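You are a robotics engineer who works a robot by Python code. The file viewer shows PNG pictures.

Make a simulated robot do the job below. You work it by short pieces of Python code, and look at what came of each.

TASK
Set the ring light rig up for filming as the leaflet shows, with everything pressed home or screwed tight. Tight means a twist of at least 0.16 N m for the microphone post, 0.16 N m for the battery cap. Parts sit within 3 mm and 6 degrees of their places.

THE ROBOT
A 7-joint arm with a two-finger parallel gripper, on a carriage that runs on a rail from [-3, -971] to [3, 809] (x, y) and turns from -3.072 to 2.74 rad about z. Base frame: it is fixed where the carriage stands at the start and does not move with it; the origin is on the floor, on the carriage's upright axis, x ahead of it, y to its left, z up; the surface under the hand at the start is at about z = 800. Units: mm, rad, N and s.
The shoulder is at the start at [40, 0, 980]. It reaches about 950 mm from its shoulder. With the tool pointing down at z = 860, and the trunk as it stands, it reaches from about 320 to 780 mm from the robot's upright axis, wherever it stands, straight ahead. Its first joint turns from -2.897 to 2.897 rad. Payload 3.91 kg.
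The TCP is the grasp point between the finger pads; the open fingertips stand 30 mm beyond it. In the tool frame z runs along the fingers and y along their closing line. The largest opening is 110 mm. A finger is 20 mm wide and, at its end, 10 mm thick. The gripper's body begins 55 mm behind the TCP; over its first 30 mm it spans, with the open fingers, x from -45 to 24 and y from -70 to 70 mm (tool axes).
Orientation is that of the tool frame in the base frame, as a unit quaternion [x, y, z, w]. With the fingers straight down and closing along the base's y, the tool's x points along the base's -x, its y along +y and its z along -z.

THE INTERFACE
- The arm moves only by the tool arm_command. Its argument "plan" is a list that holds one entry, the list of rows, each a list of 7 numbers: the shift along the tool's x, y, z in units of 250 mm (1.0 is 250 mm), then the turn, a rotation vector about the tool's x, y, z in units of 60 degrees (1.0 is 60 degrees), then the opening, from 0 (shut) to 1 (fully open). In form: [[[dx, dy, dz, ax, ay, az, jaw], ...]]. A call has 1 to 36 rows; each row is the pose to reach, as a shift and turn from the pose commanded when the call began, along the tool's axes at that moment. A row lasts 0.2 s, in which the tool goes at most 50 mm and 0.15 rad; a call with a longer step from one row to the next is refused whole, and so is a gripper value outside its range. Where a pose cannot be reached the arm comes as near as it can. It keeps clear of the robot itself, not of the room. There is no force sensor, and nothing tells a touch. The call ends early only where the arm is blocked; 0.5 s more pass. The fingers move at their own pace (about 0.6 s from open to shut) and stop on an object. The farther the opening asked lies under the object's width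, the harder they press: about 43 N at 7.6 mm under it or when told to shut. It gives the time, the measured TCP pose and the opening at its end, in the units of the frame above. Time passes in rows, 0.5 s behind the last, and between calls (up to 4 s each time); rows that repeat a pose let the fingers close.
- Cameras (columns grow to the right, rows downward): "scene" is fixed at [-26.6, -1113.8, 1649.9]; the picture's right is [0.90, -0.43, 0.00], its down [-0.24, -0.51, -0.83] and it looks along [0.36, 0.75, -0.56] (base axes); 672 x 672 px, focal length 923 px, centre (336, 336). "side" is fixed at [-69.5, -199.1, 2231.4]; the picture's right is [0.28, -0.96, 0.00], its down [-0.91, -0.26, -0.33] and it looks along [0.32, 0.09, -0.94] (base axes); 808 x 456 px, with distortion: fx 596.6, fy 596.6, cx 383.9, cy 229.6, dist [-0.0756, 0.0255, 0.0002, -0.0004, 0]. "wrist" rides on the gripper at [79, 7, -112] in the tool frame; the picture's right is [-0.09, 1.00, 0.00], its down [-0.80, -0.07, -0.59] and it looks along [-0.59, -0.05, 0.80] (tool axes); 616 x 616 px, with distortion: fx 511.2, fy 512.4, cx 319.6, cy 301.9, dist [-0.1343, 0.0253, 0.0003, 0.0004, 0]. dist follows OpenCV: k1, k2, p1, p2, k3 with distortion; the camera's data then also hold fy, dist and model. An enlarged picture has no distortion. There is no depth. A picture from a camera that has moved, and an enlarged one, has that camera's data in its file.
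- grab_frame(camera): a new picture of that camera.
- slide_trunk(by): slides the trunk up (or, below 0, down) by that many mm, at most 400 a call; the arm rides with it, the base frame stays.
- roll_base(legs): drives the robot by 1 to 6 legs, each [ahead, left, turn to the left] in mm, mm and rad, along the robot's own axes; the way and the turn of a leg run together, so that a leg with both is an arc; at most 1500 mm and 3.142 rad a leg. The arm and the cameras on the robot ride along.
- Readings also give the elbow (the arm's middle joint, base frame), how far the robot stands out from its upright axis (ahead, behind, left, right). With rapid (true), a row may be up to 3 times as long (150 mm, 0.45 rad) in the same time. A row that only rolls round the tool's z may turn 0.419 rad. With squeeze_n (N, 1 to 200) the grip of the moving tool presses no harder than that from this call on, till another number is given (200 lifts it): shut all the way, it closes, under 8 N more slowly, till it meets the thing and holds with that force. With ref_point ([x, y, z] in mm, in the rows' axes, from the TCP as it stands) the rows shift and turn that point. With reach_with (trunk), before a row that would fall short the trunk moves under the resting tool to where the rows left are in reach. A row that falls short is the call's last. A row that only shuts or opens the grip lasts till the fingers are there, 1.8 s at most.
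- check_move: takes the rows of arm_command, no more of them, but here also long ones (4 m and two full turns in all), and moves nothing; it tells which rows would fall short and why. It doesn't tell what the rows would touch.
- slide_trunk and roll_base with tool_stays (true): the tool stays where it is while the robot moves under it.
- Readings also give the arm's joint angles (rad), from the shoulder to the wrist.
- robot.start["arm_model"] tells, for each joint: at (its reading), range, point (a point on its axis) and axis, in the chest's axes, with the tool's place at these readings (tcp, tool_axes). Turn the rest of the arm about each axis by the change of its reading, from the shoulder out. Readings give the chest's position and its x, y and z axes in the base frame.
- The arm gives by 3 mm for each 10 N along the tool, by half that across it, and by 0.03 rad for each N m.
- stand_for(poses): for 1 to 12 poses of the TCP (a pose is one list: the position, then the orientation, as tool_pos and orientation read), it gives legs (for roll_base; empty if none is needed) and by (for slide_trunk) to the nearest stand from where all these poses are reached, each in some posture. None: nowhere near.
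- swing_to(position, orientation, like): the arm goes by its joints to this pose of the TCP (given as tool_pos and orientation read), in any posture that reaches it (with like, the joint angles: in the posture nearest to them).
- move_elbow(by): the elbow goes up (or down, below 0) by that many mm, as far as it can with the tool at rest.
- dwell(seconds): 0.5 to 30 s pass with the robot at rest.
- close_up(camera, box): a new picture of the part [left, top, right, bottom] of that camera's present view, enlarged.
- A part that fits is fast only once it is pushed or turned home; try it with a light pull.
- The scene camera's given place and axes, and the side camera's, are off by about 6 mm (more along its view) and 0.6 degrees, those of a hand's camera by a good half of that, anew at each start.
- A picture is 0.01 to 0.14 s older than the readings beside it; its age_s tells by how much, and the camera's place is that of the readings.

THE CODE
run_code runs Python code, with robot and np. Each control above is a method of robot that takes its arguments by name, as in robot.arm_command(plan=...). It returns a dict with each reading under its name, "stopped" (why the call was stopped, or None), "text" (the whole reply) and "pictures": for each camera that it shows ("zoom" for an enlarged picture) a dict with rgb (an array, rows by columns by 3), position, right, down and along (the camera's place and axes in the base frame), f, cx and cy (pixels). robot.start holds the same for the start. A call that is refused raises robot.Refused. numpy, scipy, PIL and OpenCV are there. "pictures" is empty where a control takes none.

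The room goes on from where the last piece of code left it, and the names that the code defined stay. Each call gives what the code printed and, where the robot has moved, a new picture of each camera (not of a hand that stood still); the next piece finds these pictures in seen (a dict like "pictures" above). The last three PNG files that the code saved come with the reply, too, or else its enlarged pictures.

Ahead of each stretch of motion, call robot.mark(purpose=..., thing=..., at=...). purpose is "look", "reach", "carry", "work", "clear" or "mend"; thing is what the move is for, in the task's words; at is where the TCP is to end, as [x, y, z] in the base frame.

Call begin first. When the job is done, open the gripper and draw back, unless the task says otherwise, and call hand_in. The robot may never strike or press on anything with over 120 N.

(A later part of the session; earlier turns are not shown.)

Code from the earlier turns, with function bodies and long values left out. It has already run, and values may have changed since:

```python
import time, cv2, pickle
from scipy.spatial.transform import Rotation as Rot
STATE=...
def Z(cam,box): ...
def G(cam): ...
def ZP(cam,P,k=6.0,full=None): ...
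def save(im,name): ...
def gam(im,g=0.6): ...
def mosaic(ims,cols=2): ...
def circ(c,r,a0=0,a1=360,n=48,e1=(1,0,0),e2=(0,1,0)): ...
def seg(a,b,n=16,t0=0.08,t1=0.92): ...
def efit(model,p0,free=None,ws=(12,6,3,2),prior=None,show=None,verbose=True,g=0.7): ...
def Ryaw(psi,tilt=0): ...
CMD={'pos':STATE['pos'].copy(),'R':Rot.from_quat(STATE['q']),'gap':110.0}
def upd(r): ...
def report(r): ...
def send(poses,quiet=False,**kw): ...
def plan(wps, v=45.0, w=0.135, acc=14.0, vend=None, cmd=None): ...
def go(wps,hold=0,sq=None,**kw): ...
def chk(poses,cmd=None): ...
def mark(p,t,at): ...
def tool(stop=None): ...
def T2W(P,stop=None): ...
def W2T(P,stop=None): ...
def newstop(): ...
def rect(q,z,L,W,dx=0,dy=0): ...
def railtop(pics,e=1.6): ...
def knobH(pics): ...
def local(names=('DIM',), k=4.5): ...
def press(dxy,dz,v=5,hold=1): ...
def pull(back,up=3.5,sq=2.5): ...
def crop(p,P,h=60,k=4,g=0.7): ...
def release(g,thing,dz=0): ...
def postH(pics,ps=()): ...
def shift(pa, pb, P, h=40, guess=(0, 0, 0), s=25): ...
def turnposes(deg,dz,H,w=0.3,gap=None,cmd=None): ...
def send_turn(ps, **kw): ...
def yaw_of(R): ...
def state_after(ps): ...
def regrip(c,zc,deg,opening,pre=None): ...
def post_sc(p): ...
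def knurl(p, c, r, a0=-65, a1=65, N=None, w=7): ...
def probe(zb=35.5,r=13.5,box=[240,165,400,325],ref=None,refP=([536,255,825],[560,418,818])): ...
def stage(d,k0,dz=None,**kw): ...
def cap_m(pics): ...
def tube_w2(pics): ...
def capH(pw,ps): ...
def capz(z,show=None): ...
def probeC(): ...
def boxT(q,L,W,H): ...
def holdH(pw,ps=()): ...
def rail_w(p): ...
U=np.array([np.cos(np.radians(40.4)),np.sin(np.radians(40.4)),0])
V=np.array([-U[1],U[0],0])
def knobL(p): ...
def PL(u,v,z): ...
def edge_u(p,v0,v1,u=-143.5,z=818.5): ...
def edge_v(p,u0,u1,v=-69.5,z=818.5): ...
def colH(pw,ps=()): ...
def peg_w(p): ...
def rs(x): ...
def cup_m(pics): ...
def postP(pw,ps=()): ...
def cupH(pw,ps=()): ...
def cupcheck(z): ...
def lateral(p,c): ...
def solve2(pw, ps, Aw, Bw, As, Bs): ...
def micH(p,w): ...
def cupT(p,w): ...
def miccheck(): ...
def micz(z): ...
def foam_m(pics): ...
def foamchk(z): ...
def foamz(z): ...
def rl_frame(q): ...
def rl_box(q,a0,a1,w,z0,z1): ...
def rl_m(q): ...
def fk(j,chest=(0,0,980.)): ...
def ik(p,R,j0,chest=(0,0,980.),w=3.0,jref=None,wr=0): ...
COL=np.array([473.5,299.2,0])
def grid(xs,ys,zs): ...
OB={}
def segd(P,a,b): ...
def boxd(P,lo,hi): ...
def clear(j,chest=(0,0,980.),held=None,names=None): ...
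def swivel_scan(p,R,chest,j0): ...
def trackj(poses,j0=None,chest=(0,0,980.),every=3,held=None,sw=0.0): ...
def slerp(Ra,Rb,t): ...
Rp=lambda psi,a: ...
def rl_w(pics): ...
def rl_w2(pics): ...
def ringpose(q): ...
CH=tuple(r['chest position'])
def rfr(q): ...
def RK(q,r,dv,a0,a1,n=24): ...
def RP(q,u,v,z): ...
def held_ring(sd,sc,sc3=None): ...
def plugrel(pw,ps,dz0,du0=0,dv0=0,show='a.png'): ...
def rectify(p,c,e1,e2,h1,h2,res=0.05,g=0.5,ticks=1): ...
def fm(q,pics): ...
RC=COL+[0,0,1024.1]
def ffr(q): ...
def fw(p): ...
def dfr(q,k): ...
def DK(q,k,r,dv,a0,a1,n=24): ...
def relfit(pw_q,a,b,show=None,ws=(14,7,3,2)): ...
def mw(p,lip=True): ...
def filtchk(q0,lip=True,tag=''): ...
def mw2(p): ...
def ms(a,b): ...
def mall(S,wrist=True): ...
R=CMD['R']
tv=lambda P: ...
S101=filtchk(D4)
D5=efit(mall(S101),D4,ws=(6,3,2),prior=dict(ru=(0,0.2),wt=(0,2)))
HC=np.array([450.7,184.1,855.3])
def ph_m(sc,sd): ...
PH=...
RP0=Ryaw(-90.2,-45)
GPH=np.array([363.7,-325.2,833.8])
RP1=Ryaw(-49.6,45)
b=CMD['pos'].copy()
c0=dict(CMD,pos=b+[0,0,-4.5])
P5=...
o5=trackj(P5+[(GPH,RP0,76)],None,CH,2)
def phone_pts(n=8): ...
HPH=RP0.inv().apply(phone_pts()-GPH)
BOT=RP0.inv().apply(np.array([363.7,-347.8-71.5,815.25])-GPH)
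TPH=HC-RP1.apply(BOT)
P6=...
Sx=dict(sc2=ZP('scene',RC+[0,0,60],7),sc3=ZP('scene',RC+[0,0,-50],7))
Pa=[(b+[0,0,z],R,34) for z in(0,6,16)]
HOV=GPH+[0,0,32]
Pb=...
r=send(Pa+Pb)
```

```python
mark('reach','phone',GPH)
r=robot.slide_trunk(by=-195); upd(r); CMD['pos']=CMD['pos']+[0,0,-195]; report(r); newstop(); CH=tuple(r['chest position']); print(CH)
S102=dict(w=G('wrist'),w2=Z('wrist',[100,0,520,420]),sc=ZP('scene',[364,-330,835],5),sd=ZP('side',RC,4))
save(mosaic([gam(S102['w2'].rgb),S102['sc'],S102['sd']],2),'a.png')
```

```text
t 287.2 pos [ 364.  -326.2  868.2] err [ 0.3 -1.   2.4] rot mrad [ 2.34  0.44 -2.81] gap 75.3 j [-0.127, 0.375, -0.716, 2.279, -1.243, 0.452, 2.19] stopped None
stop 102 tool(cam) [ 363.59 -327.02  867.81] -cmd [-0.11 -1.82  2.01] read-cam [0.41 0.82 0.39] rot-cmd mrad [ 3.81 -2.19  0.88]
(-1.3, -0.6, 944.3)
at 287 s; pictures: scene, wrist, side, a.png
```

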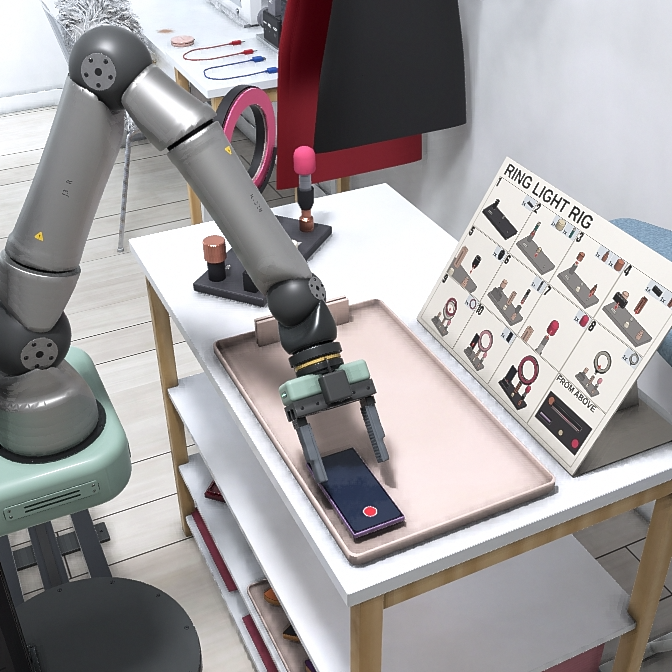

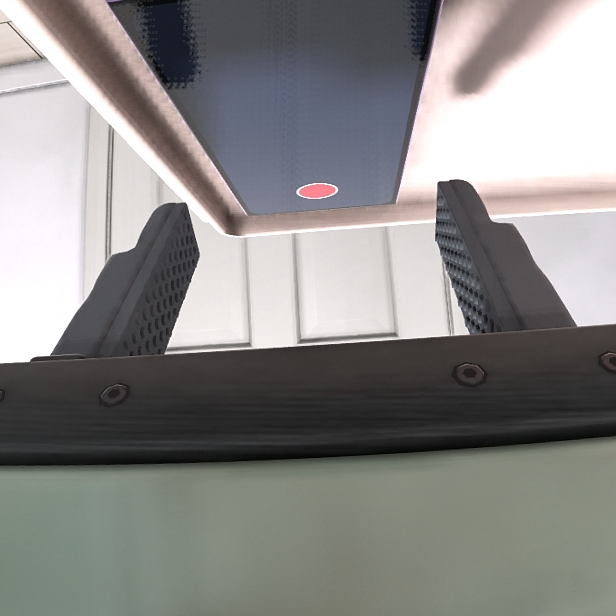

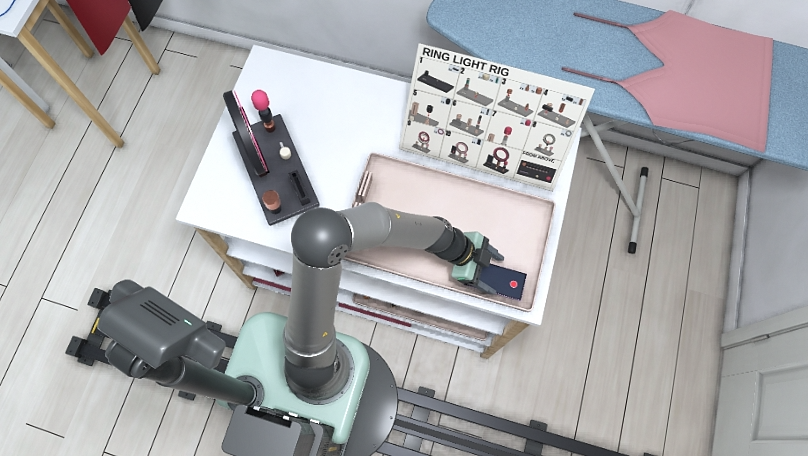

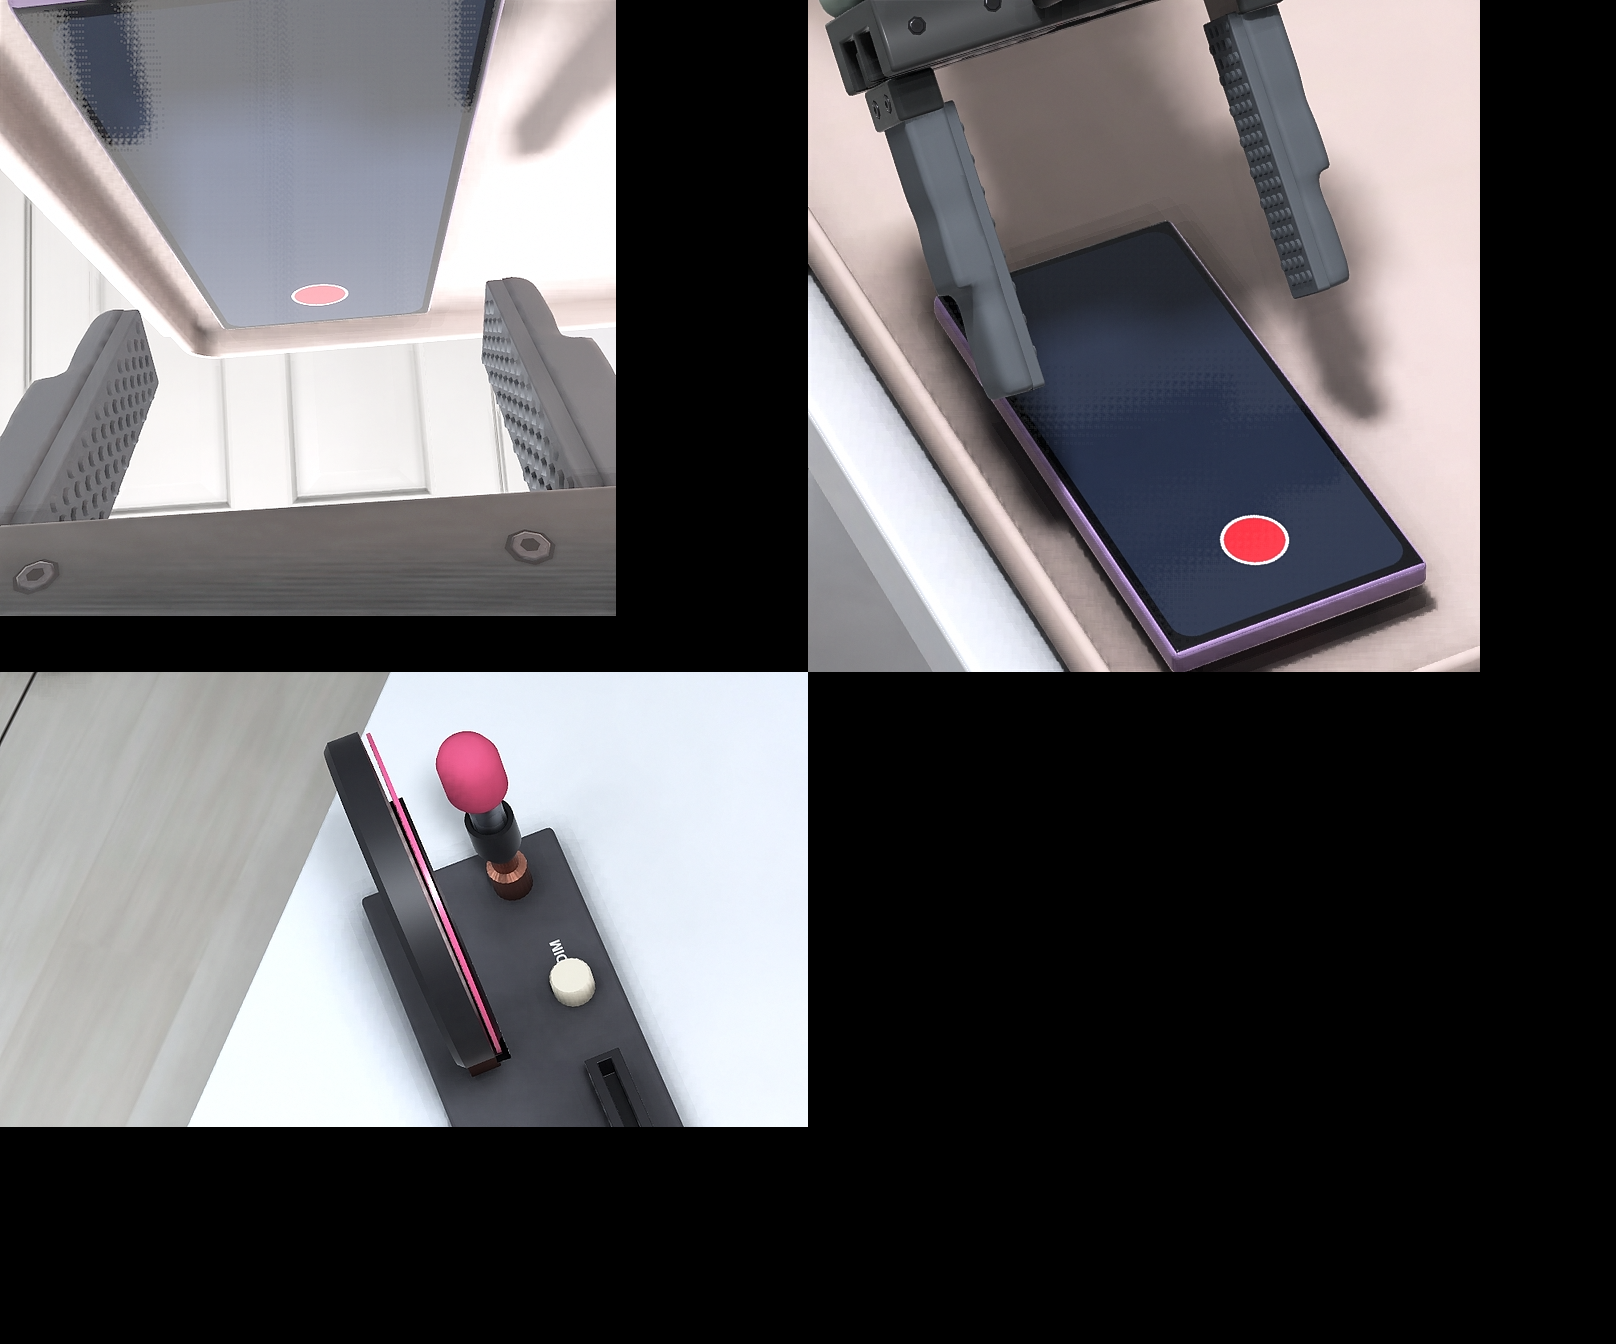

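```python
p=S102['w2']
def phw(q):
    t=rect(q,q['zt'],q['L'],q['W']); return [(p,seg(t[0],t[1],30,0.05,0.95)),(p,seg(t[2],t[3],30,0.05,0.95)),(p,seg(t[1],t[2],20))]
PW=efit(phw,dict(PH,zt=818.8,W=70),free=['x','y','yaw','W'],ws=(12,6,3,2),show='a.png')
print('phone - tool x',PW['x']+(-339.3-PW['y'])*np.cos(np.radians(PW['yaw']))-T2W([10,0,30])[0],'tool yaw',np.degrees(np.arctan2(tool()[1][1,1],tool()[1][0,1])),'corner',T2W([10,0,30]))
def filt_side(show='b.png',init=15):
    sd=ZP('side',RC+[0,0,40],5.5)
    m=lambda q:[(sd,DK(q,'f',97.9,-1.25,65,185,60)),(sd,DK(q,'f',97.9,1.25,65,185,60)),(sd,DK(q,'r',96,10.9,65,190,60))]
    q=efit(m,dict(D5,fv=-13.5-init*0.098,ftu=init,rv=0,rtu=0),free=['fv','ftu','rv','rtu'],ws=(4,2,2),show=show,prior=dict(rtu=(0,1)))
    print('filter rel: v',q['fv']-q['rv'],'tilt',q['ftu']-q['rtu']); return sd,q
sd,q=filt_side()
save(mosaic([rectify(sd,RC+[0,0,97]+U*10,-V,U,24,10,0.06),rectify(sd,RC+[0,0,-25]-U*94,-V,U,24,10,0.06)],2),'c.png')
```

```text
x=363.06(±0.04) y=-348.76(±0.24) yaw=89.83(±0.07) W=68.70(±0.08) | n 79 med 0.24
phone - tool x -0.5254497584305682 tool yaw -0.1497979029135282 corner [ 363.62 -341.06  839.47]
fv=-14.95(±0.21) ftu=15.12(±2.56) rv=0.24(±0.11) rtu=0.01(±1.23) | n 162 med 0.41
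filter rel: v -15.189942432040642 tilt 15.109473330671069
at 287 s; pictures: a.png, b.png, c.png
```

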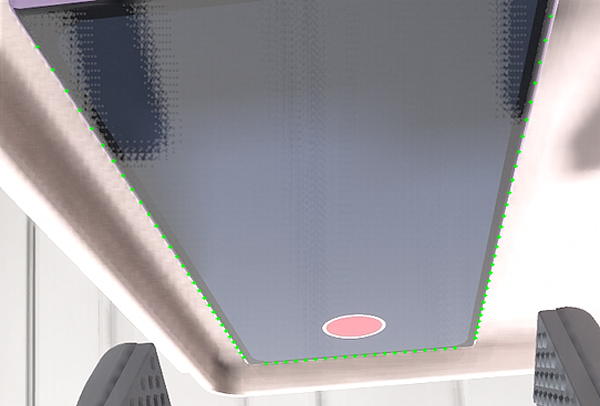

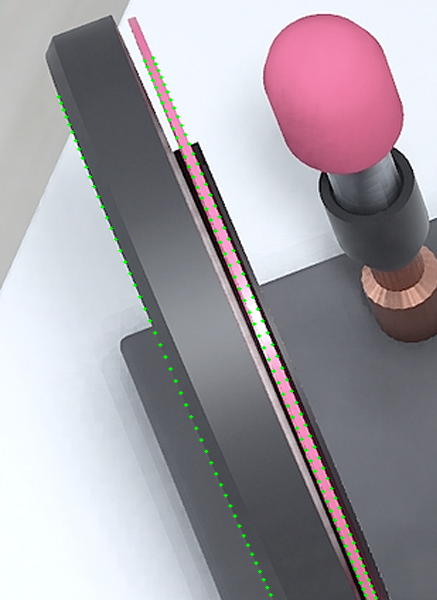

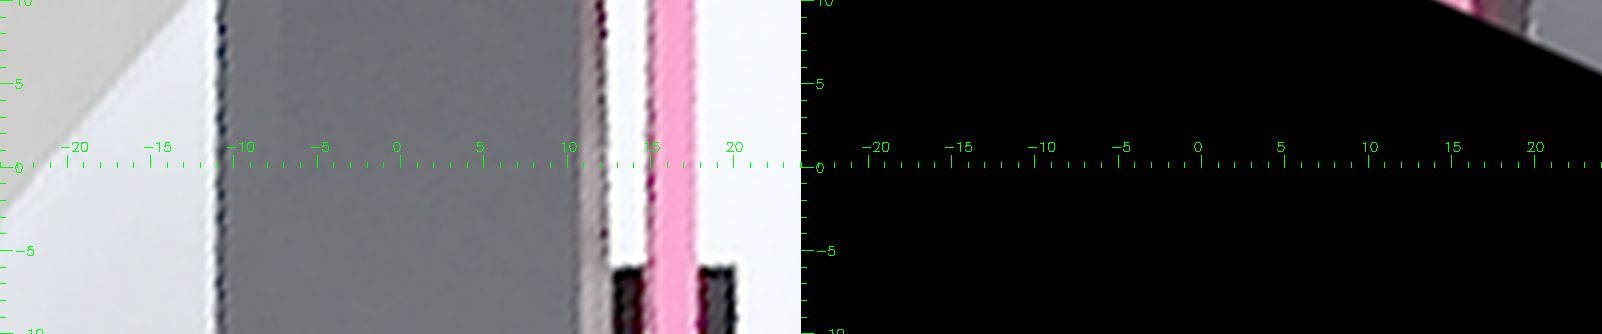

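```python
e=Z('scene',[528,380,600,452]); e2=Z('scene',[548,400,588,440])
# plate corners in e (back-left, back-right, front-right, front-left)
pc=np.array([[213,100],[602,458],[62,341]],float)
def toe2(uv):
    o,d=e.ray(np.array(uv,float)); return e2.proj(o+d*1000)
a,bq,c=[toe2(x) for x in pc]; print(a,bq,c)
# affine map from plate (u,v) to e2, good near the ring's left part
eu=(bq-a)/287; evv=(a-c)/139
def rectL(u0,u1,v0,v1,res=0.06):
    Ua,Va=np.meshgrid(np.arange(u0,u1,res*3),np.arange(v1,v0,-res)); uv=a+(Ua[...,None]+143.5)*eu+(Va[...,None]-69.5)*evv
    im=cv2.remap(gam(e2.rgb,0.7),uv[...,0].astype(np.float32),uv[...,1].astype(np.float32),cv2.INTER_CUBIC)
    for t in range(int(v0),int(v1)):
        y=int((v1-t)/res); cv2.line(im,(0,y),(14 if t%5==0 else 6,y),(0,255,0),1)
        if t%5==0: cv2.putText(im,str(t),(16,y+4),0,0.45,(0,255,0),1)
    return im
save(rectL(-120,120,5,55),'a.png')
```

```text
[  61.13 -132.52] [727.98 481.19] [-197.73  280.62]
at 287 s; pictures: a.png
```

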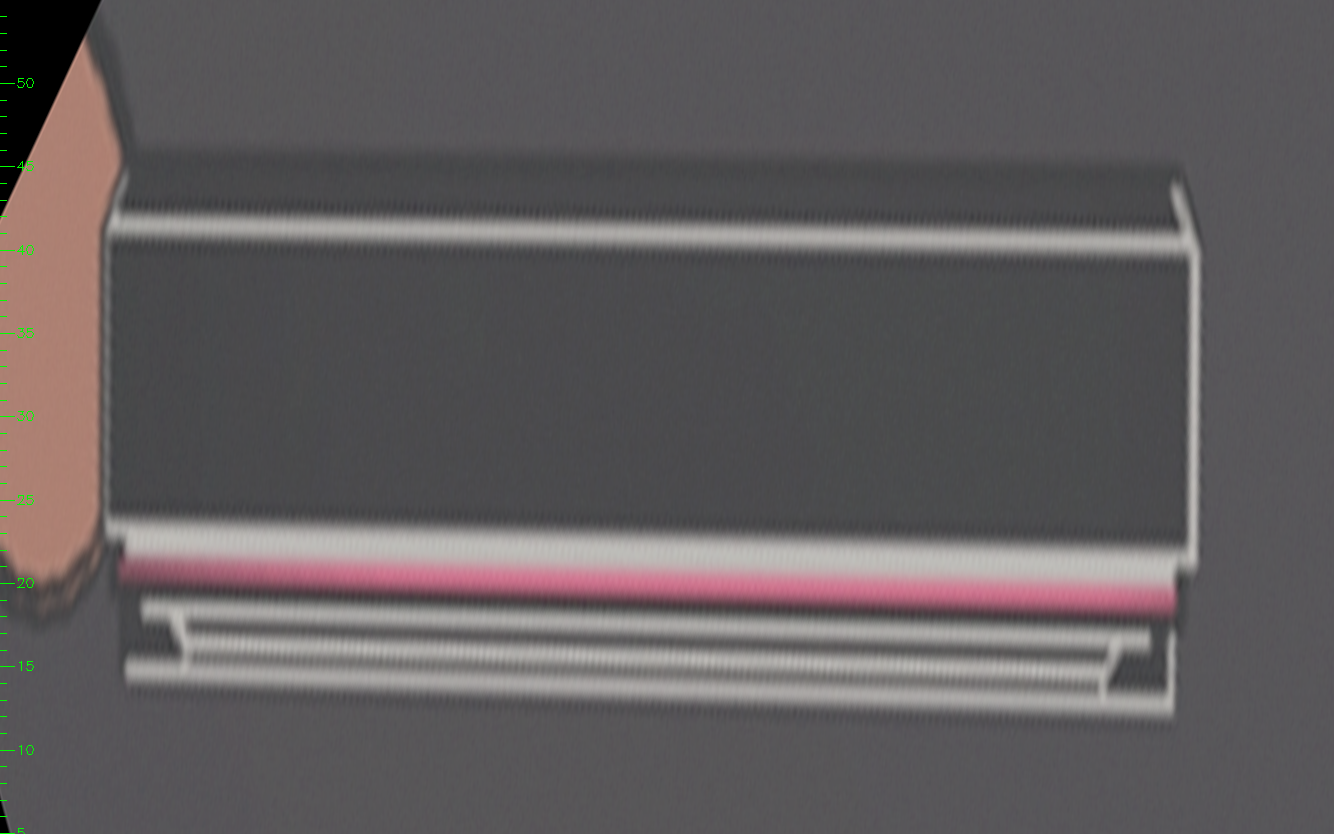

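```python
g=CMD['pos']+[-0.4,1.0,-33.7]; mark('reach','phone',g)
r=go([(g,RP0,76)],v=14,acc=7); newstop()
S103=dict(w2=Z('wrist',[100,100,540,400]),sc=ZP('scene',[364,-335,820],6))
print('corner',T2W([10,0,30]))
save(mosaic([gam(S103['w2'].rgb),gam(S103['sc'].rgb)],2),'a.png')
```

```text
5 rows
t 288.4 pos [ 364.6 -324.8  832.1] err [ 1.3 -0.6  0. ] rot mrad [ 1.8  -1.63 -0.43] gap 75.3 j [-0.15, 0.492, -0.749, 2.297, -1.365, 0.363, 2.384] stopped None
stop 103 tool(cam) [ 363.88 -324.93  832.33] -cmd [ 0.58 -0.73  0.23] read-cam [ 0.72  0.13 -0.23] rot-cmd mrad [ 2.99 -0.91 -0.46]
corner [ 363.85 -338.99  804.  ]
at 288 s; pictures: scene, wrist, side, a.png
```

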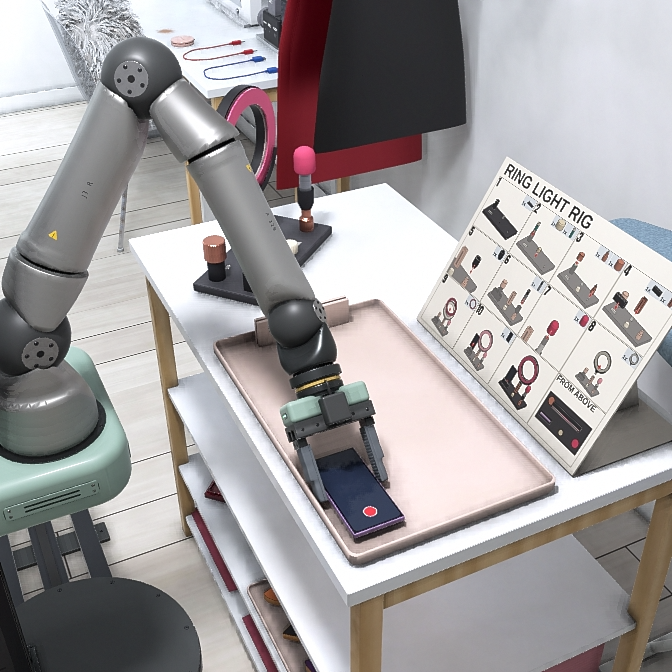

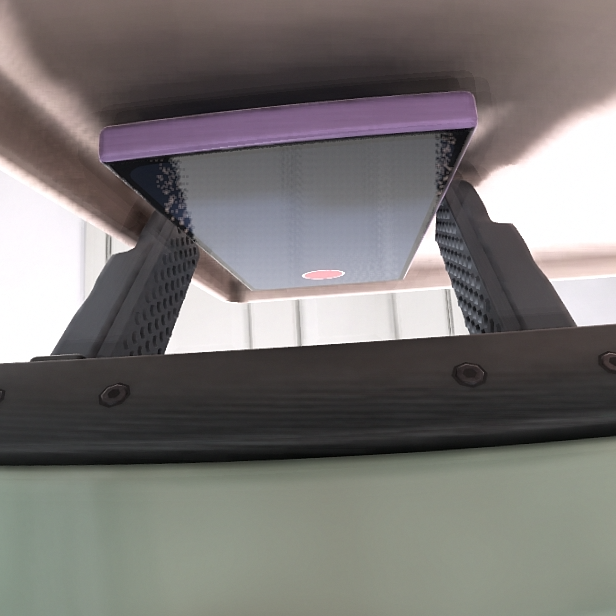

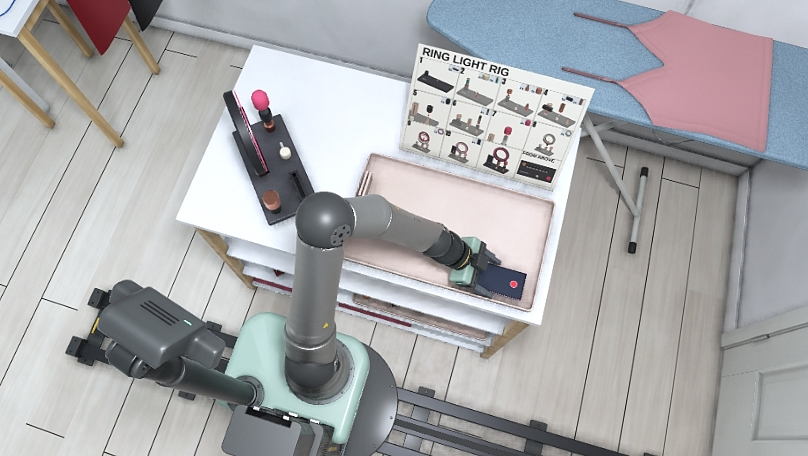

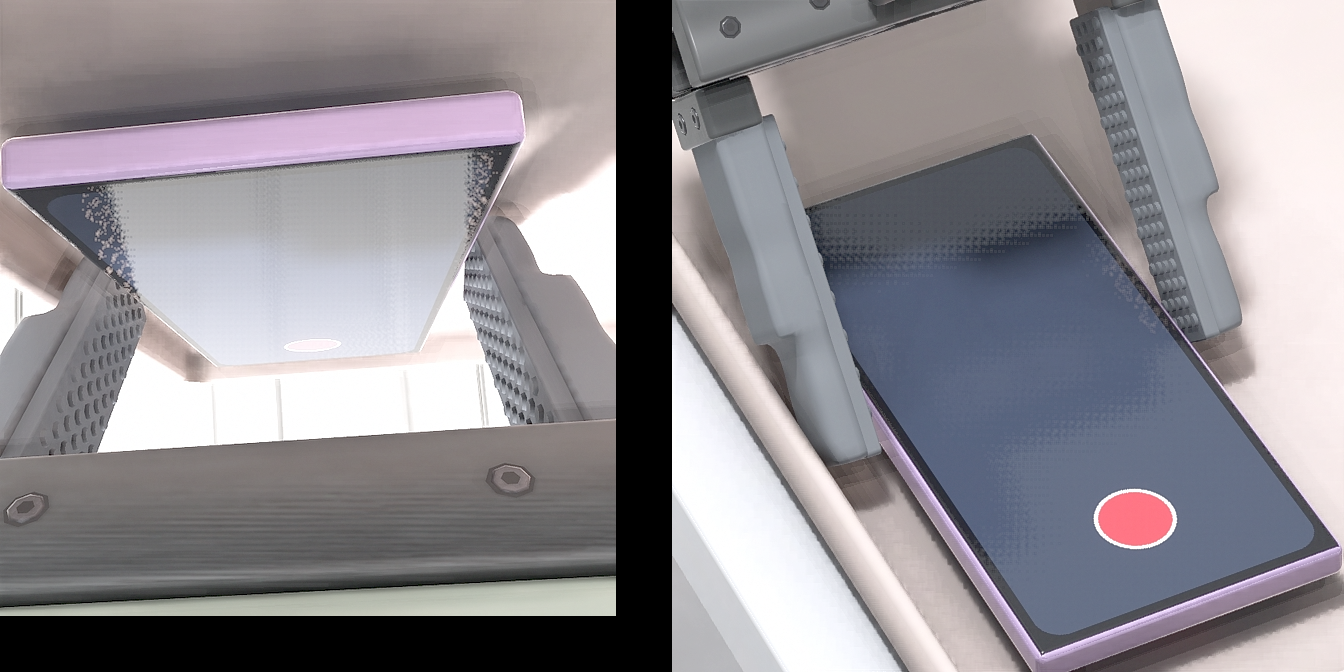

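```python
g=CMD['pos']+[-0.6,0,0.9]
r=send([(g,RP0,70),(g,RP0,0),(g,RP0,0),(g,RP0,0)]); newstop()
S104=dict(w2=Z('wrist',[80,70,520,370]),sc=ZP('scene',[364,-335,820],6))
BOT=W2T([363.3,-347.8-71.6,815.25]); print('bottom in tool',BOT); BOT[1]=0
TPH=HC-RP1.apply(BOT); print(TPH)
if 66<STATE['gap']<72:
    P6=plan([(g+[0,0,62],RP0,None,25),((440,-170,1000),Ryaw(-78,-8),None,90),(TPH-V*70+[0,0,70],Ryaw(-53,39),None,60),(TPH+[0,0,42],RP1,None,15),(TPH+[0,0,14],RP1)],acc=12,w=0.125,vend=(15,8))
    o6=trackj(P6,None,CH,4,HPH)
    mark('carry','phone',TPH+[0,0,-22])
    r=send(P6); newstop()
    S105=dict(w=Z('wrist',[80,70,520,370]),w2=Z('wrist',[205,215,445,365]),sc=ZP('scene',HC+[0,0,15],10),sc2=ZP('scene',HC+[0,0,70],5),sd=ZP('side',HC+[0,0,70],5))
    save(mosaic([gam(S105['w'].rgb),gam(S105['w2'].rgb),gam(S105['sc'].rgb),S105['sd']],2),'a.png')
```

```text
t 289.3 pos [ 363.9 -323.6  834. ] err [1.2 0.6 1. ] rot mrad [ 6.26  1.74 -3.36] gap 70.3 j [-0.147, 0.489, -0.747, 2.297, -1.356, 0.363, 2.372] stopped None
stop 104 tool(cam) [ 364.09 -324.89  834.06] -cmd [ 1.39 -0.69  1.06] read-cam [-0.19  1.29 -0.06] rot-cmd mrad [ 4.99 -0.89  0.36]
bottom in tool [-53.93  -0.51  79.86]
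[462.58 170.14 949.9 ]
0 [ 363. -324.  840.] [ 0.01  0.42 -0.56  2.3  -1.41  0.47  2.39] dj 0.19 err 0.0 elb [ 222.  -22. 1279.] tray ('fing', 9)
4 [ 389. -272.  930.] [ 0.24  0.14 -0.21  2.17 -0.77  0.7   1.62] dj 0.25 err 0.0 elb [ 123.  -30. 1316.] tray ('held', 84)
8 [ 440. -155.  993.] [ 0.26  0.11 -0.06  1.9  -0.12  1.09  1.07] dj 0.12 err 0.0 elb [ 115.  -23. 1318.] tray ('held', 112)
12 [ 478.  -11. 1011.] [0.19 0.25 0.06 1.7  0.23 1.41 0.94] dj 0.08 err 0.0 elb [ 167.  -22. 1303.] rack ('held', 68)
16 [ 490.  136. 1009.] [0.01 0.43 0.09 1.56 0.54 1.6  0.87] dj 0.07 err 0.0 elb [ 231.    1. 1274.] holder ('held', 66)
20 [463. 170. 968.] [-0.09  0.44  0.03  1.69  0.62  1.52  0.79] dj 0.01 err 0.0 elb [ 234.   19. 1272.] holder ('held', 19)
21 [463. 170. 964.] [-0.1   0.45  0.02  1.69  0.62  1.52  0.78] dj 0.01 err 0.0 elb [ 235.   20. 1271.] holder ('held', 14)
t 294.2 pos [462.8 171.  965.7] err [0.22 0.86 1.8 ] rot mrad [ 2.28 -3.31 -5.17] gap 70.3 j [-0.143, 0.438, -0.033, 1.698, 0.641, 1.527, 0.771] stopped None
stop 105 tool(cam) [462.84 170.27 965.19] -cmd [0.26 0.13 1.29] read-cam [-0.04  0.73  0.51] rot-cmd mrad [ 1.56 -4.8  -1.16]
at 294 s; pictures: scene, wrist, side, a.png
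```

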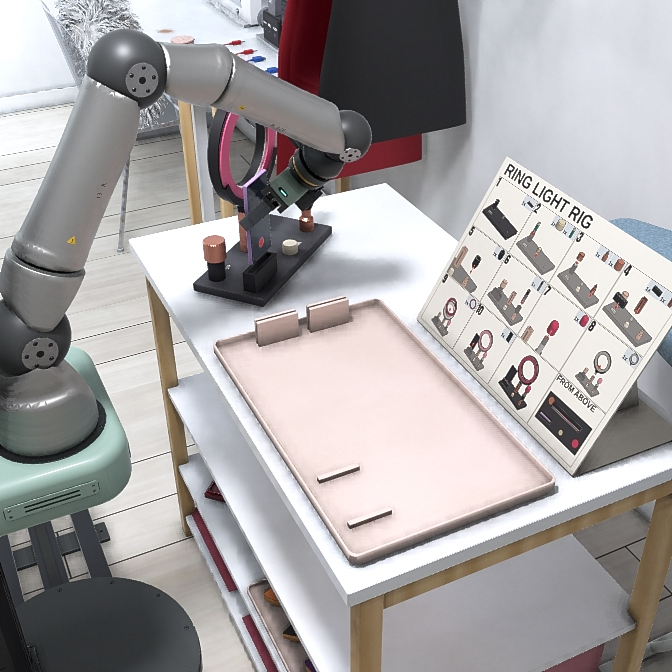

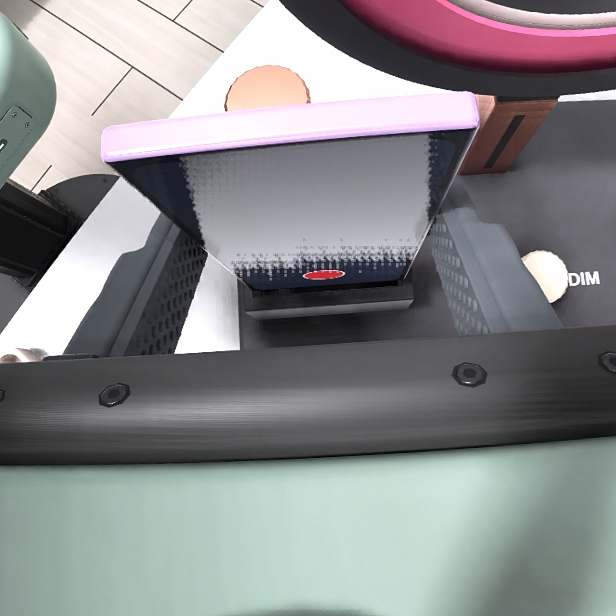

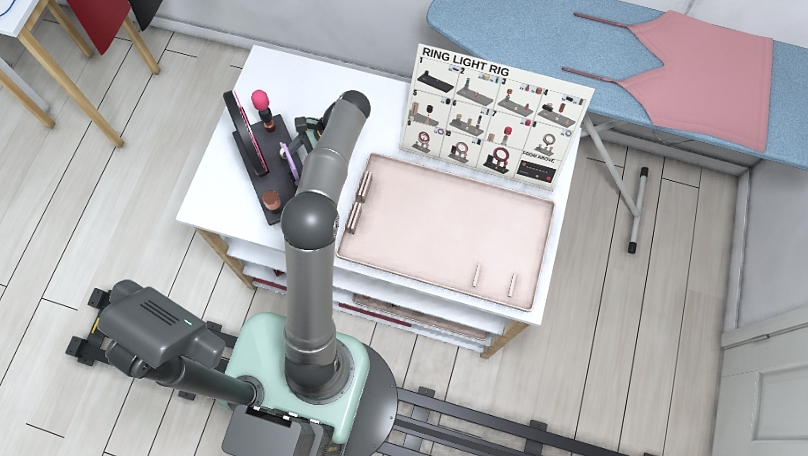

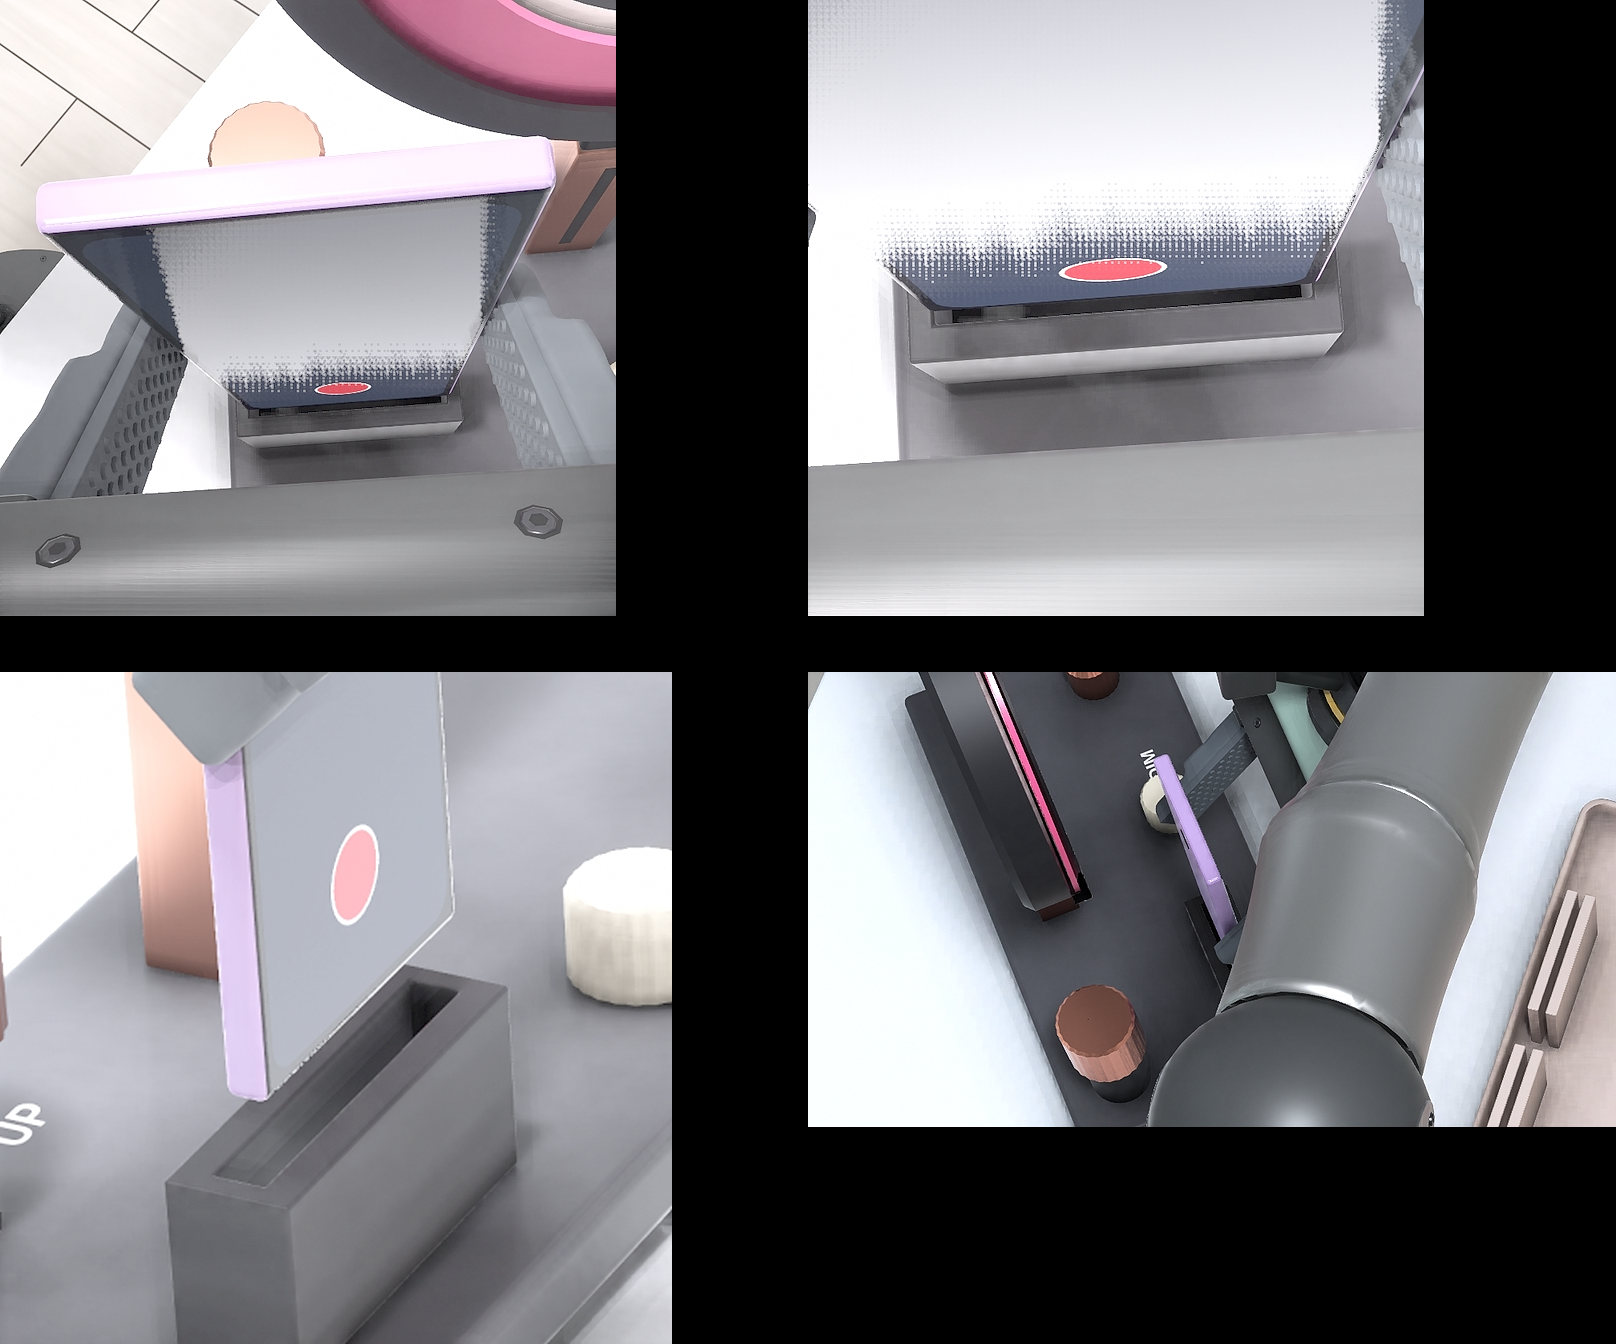

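```python
def phrel(S,q0,show='a.png',free=None,ws=(10,5,3,2)):
    w,w2,sc,sc2=S['w'],S['w2'],S['sc'],S['sc2']; l=lateral(sc,HC)
    def m(q):
        cw=HC+U*q['uw']+V*q['vw']; cs=HC+l*q['ls']+[0,0,q['zs']]; P=lambda c,u,v,z=0:c+U*u+V*v+[0,0,z]; a,b=41.2,11.78
        o=[(w2,seg(P(cw,-a,-b),P(cw,a,-b),30)),(w2,seg(P(cw,-a,-b),P(cw,-a,3),8)),(w2,seg(P(cw,a,-b),P(cw,a,3),8))]
        o+=[(sc,seg(P(cs,-a,b,-2),P(cs,-a,b,-28),12)),(sc,seg(P(cs,a,-b,-2),P(cs,a,-b,-30),12)),(sc,seg(P(cs,-a,b),P(cs,-24,b),10)),(sc,seg(P(cs,a,-b),P(cs,a,q.get('bk',8)),10)),(sc,seg(P(cs,-a,-b),P(cs,a,-b),24))]
        R=Rot.from_rotvec(U*q['tu']*1e-3+V*q['tv']*1e-3+np.array([0,0,q['tz']*1e-3])); d=U*q['du']+V*q['dv']+[0,0,q['dz']]
        Q=lambda c,u,v,z:c+d+R.apply(U*u+V*v+[0,0,z]); W,T,L=q['W']/2,q['T']/2,q['L']; e=0.35
        o+=[(w,seg(Q(cw,-W+e,T-e,L),Q(cw,W-e,T-e,L),24)),(w,seg(Q(cw,-W,-T+e,L-3),Q(cw,-W,-T+e,100),14)),(w,seg(Q(cw,W,-T+e,L-3),Q(cw,W,-T+e,100),14)),(w2,seg(Q(cw,-W,-T+e,2),Q(cw,-W,-T+e,28),10)),(w2,seg(Q(cw,W,-T+e,2),Q(cw,W,-T+e,45),12)),(w2,seg(Q(cw,-W,-T,e),Q(cw,W,-T,e),24))]
        o+=[(sc,seg(Q(cs,-W+e,T-e,2),Q(cs,-W+e,T-e,62),20)),(sc,seg(Q(cs,W-e,-T+e,2),Q(cs,W-e,-T+e,42),16)),(sc,seg(Q(cs,-W,-T+e,e),Q(cs,W,-T+e,e),24)),(sc,seg(Q(cs,-W+e,T,e),Q(cs,-W+e,-T,e),6,0.25,0.75))]
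        o+=[(sc2,seg(Q(cs,-W+e,T-e,100),Q(cs,-W+e,T-e,L-3),14)),(sc2,seg(Q(cs,-W,T-e,L-e),Q(cs,W,T-e,L-e),20,0.08,0.7))]
        return o
    return efit(m,q0,free=free,ws=ws,show=show,g=0.55,prior={k:v for k,v in dict(W=(70.8,0.15),T=(8.2,0.15),L=(143.5,0.4)).items() if not free or k in free})
QP=phrel(S105,dict(uw=0,vw=0,ls=0,zs=0,du=0,dv=0,dz=15,tu=0,tv=0,tz=0,W=70.8,T=8.2,L=143.5))
```

```text
uw=-0.43(±0.09) vw=-0.51(±0.04) ls=0.32(±0.05) zs=-0.30(±0.06) du=1.38(±0.11) dv=-0.56(±0.08) dz=14.57(±0.11) tu=-4.73(±0.97) tv=-4.22(±0.78) tz=-4.07(±1.59) W=69.41(±0.14) T=7.71(±0.14) L=143.00(±0.30) | n 277 med 0.27
at 294 s; pictures: a.png
```

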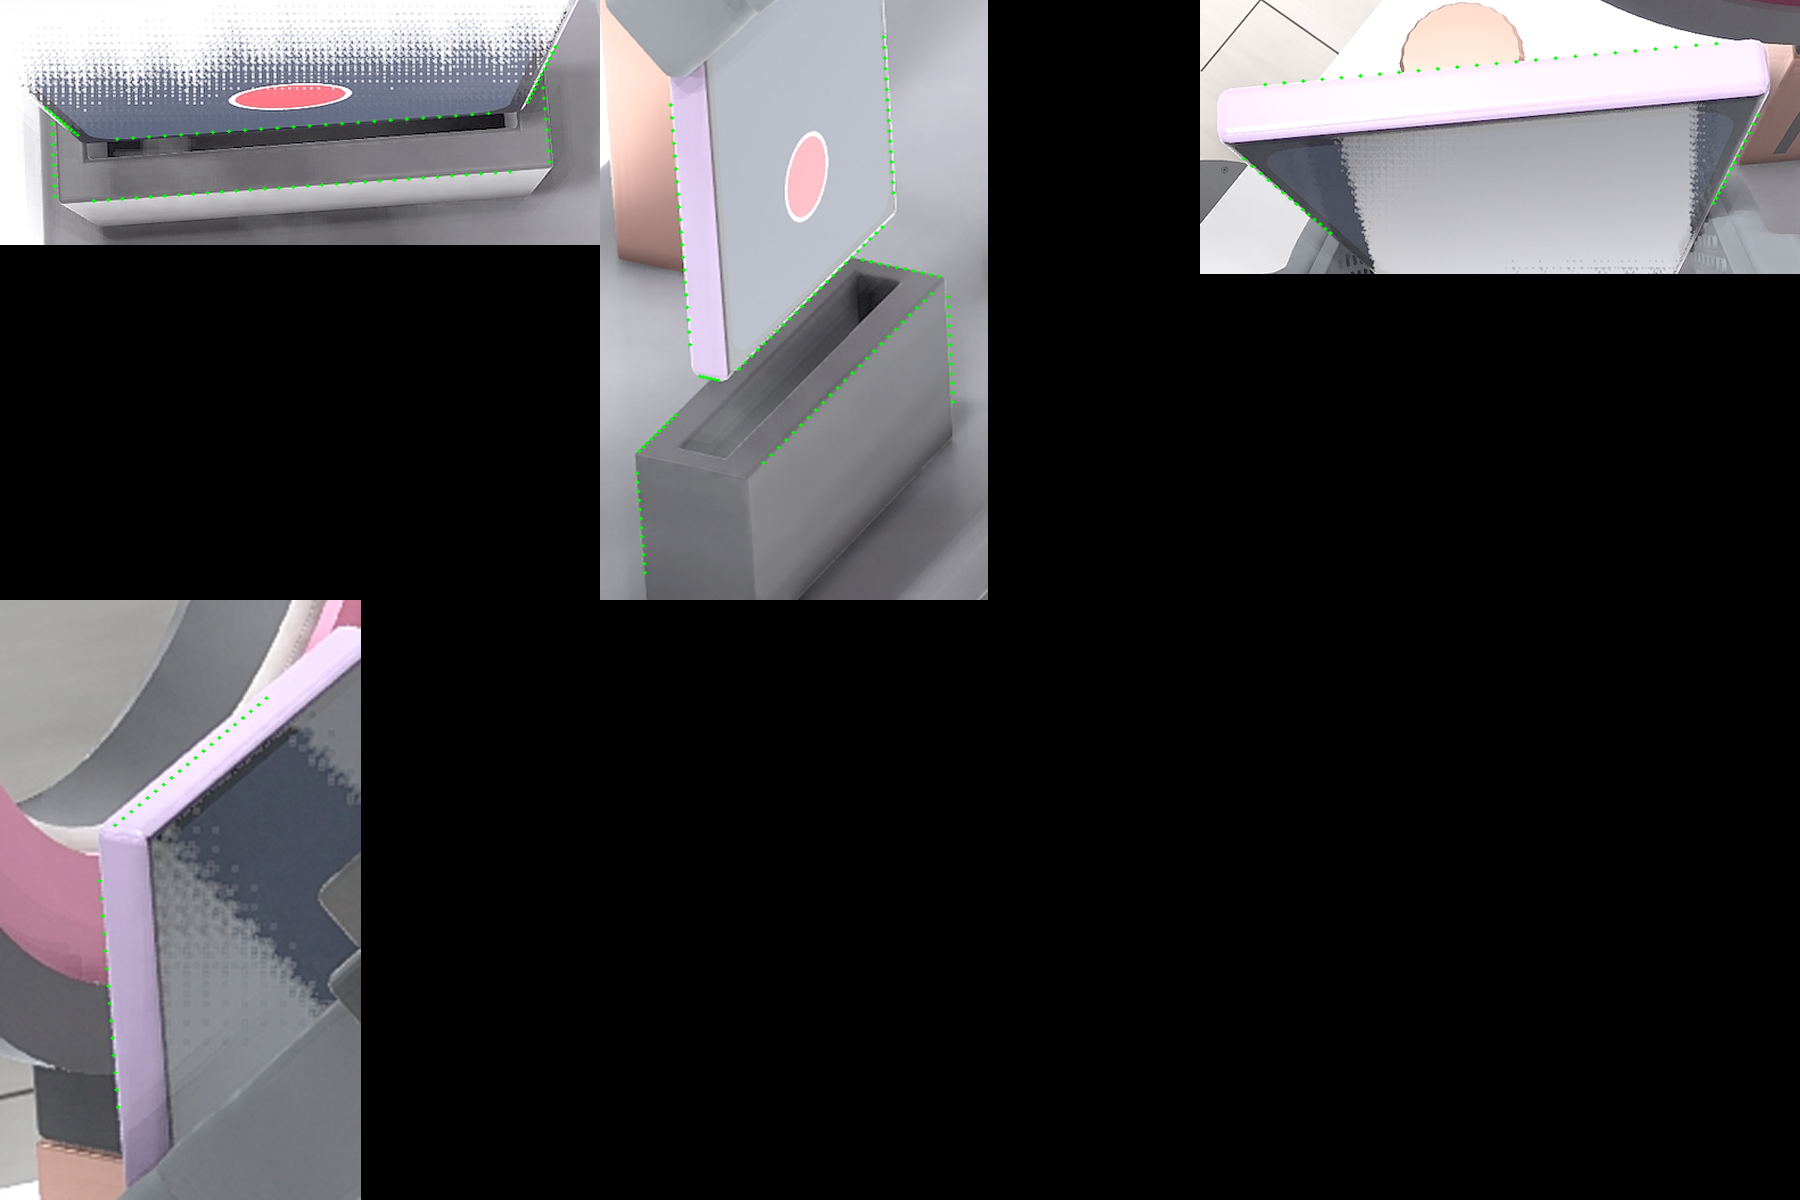

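```python
def phview(dz):
    w3=Z('wrist',[235,200,425,390])
    a=rectify(w3,HC,U,V,48,14,0.055,0.5); b=rectify(w3,HC+[0,0,dz],U,V,48,14,0.055,0.5)
    save(np.vstack([a,b]),'a.png'); return w3
S105['w3']=phview(14.8)
```

```text
at 294 s; pictures: a.png
```

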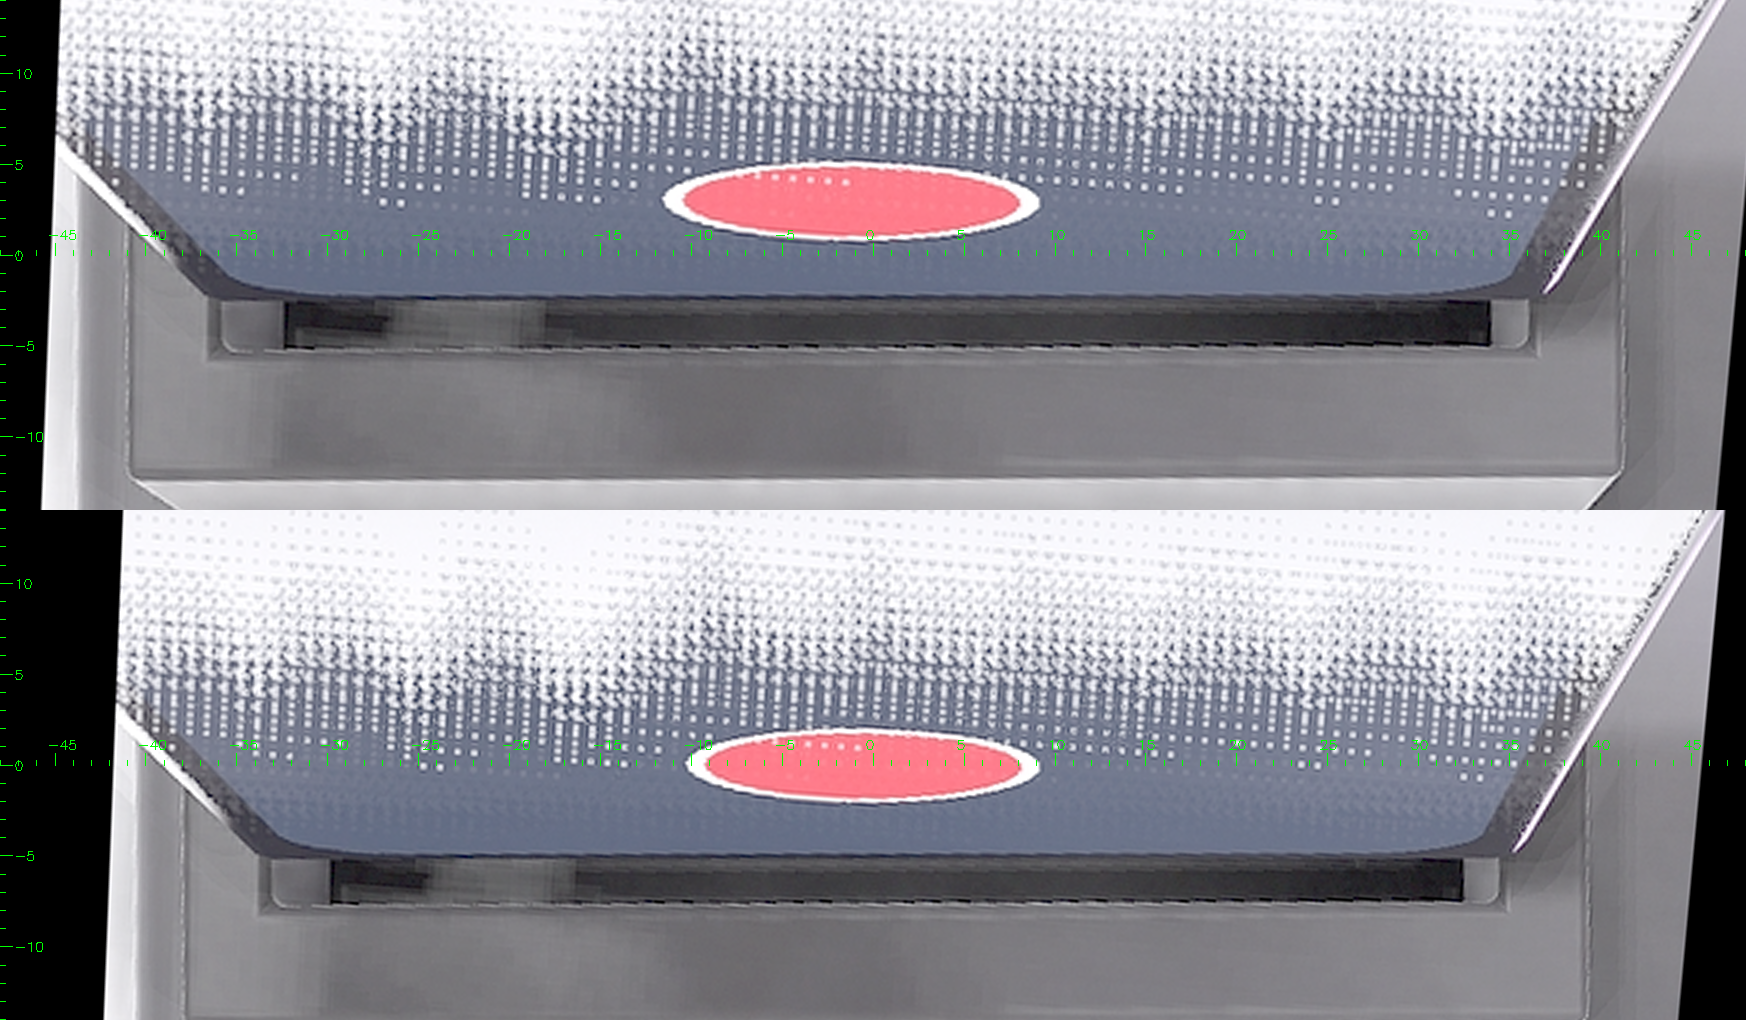

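```python
dR=Rot.from_rotvec(U*0.004+V*0.0035+np.array([0,0,0.002])); RP2=dR*RP1
foot=CMD['pos']+RP1.apply(BOT); p=foot-U*0.65+V*0.5+[0,0,-11.8]-RP2.apply(BOT)
r=go([(p,RP2)],v=7,acc=5); newstop()
S106=dict(sc=ZP('scene',HC+[0,0,15],10)); 
s=shift(S105['sc'],S106['sc'],HC+[0,0,14.8+30]-V*4,h=55,guess=(0,0,-11.8)); print('phone shift',s)
S106['w3']=phview(14.8+s[1]); save(gam(S106['sc'].rgb,0.6),'b.png')
```

```text
4 rows
t 295.2 pos [464.7 170.6 955. ] err [2.41 0.55 2.97] rot mrad [ 4.32  1.99 -6.43] gap 70.3 j [-0.14, 0.459, -0.033, 1.707, 0.644, 1.513, 0.754] stopped None
stop 106 tool(cam) [465.05 169.2  953.08] -cmd [ 2.76 -0.85  1.05] read-cam [-0.35  1.4   1.92] rot-cmd mrad [ 4.49 -3.32 -4.66]
phone shift (np.float64(0.15), np.float64(-13.06), 0.96)
at 295 s; pictures: scene, wrist, side, a.png, b.png
```

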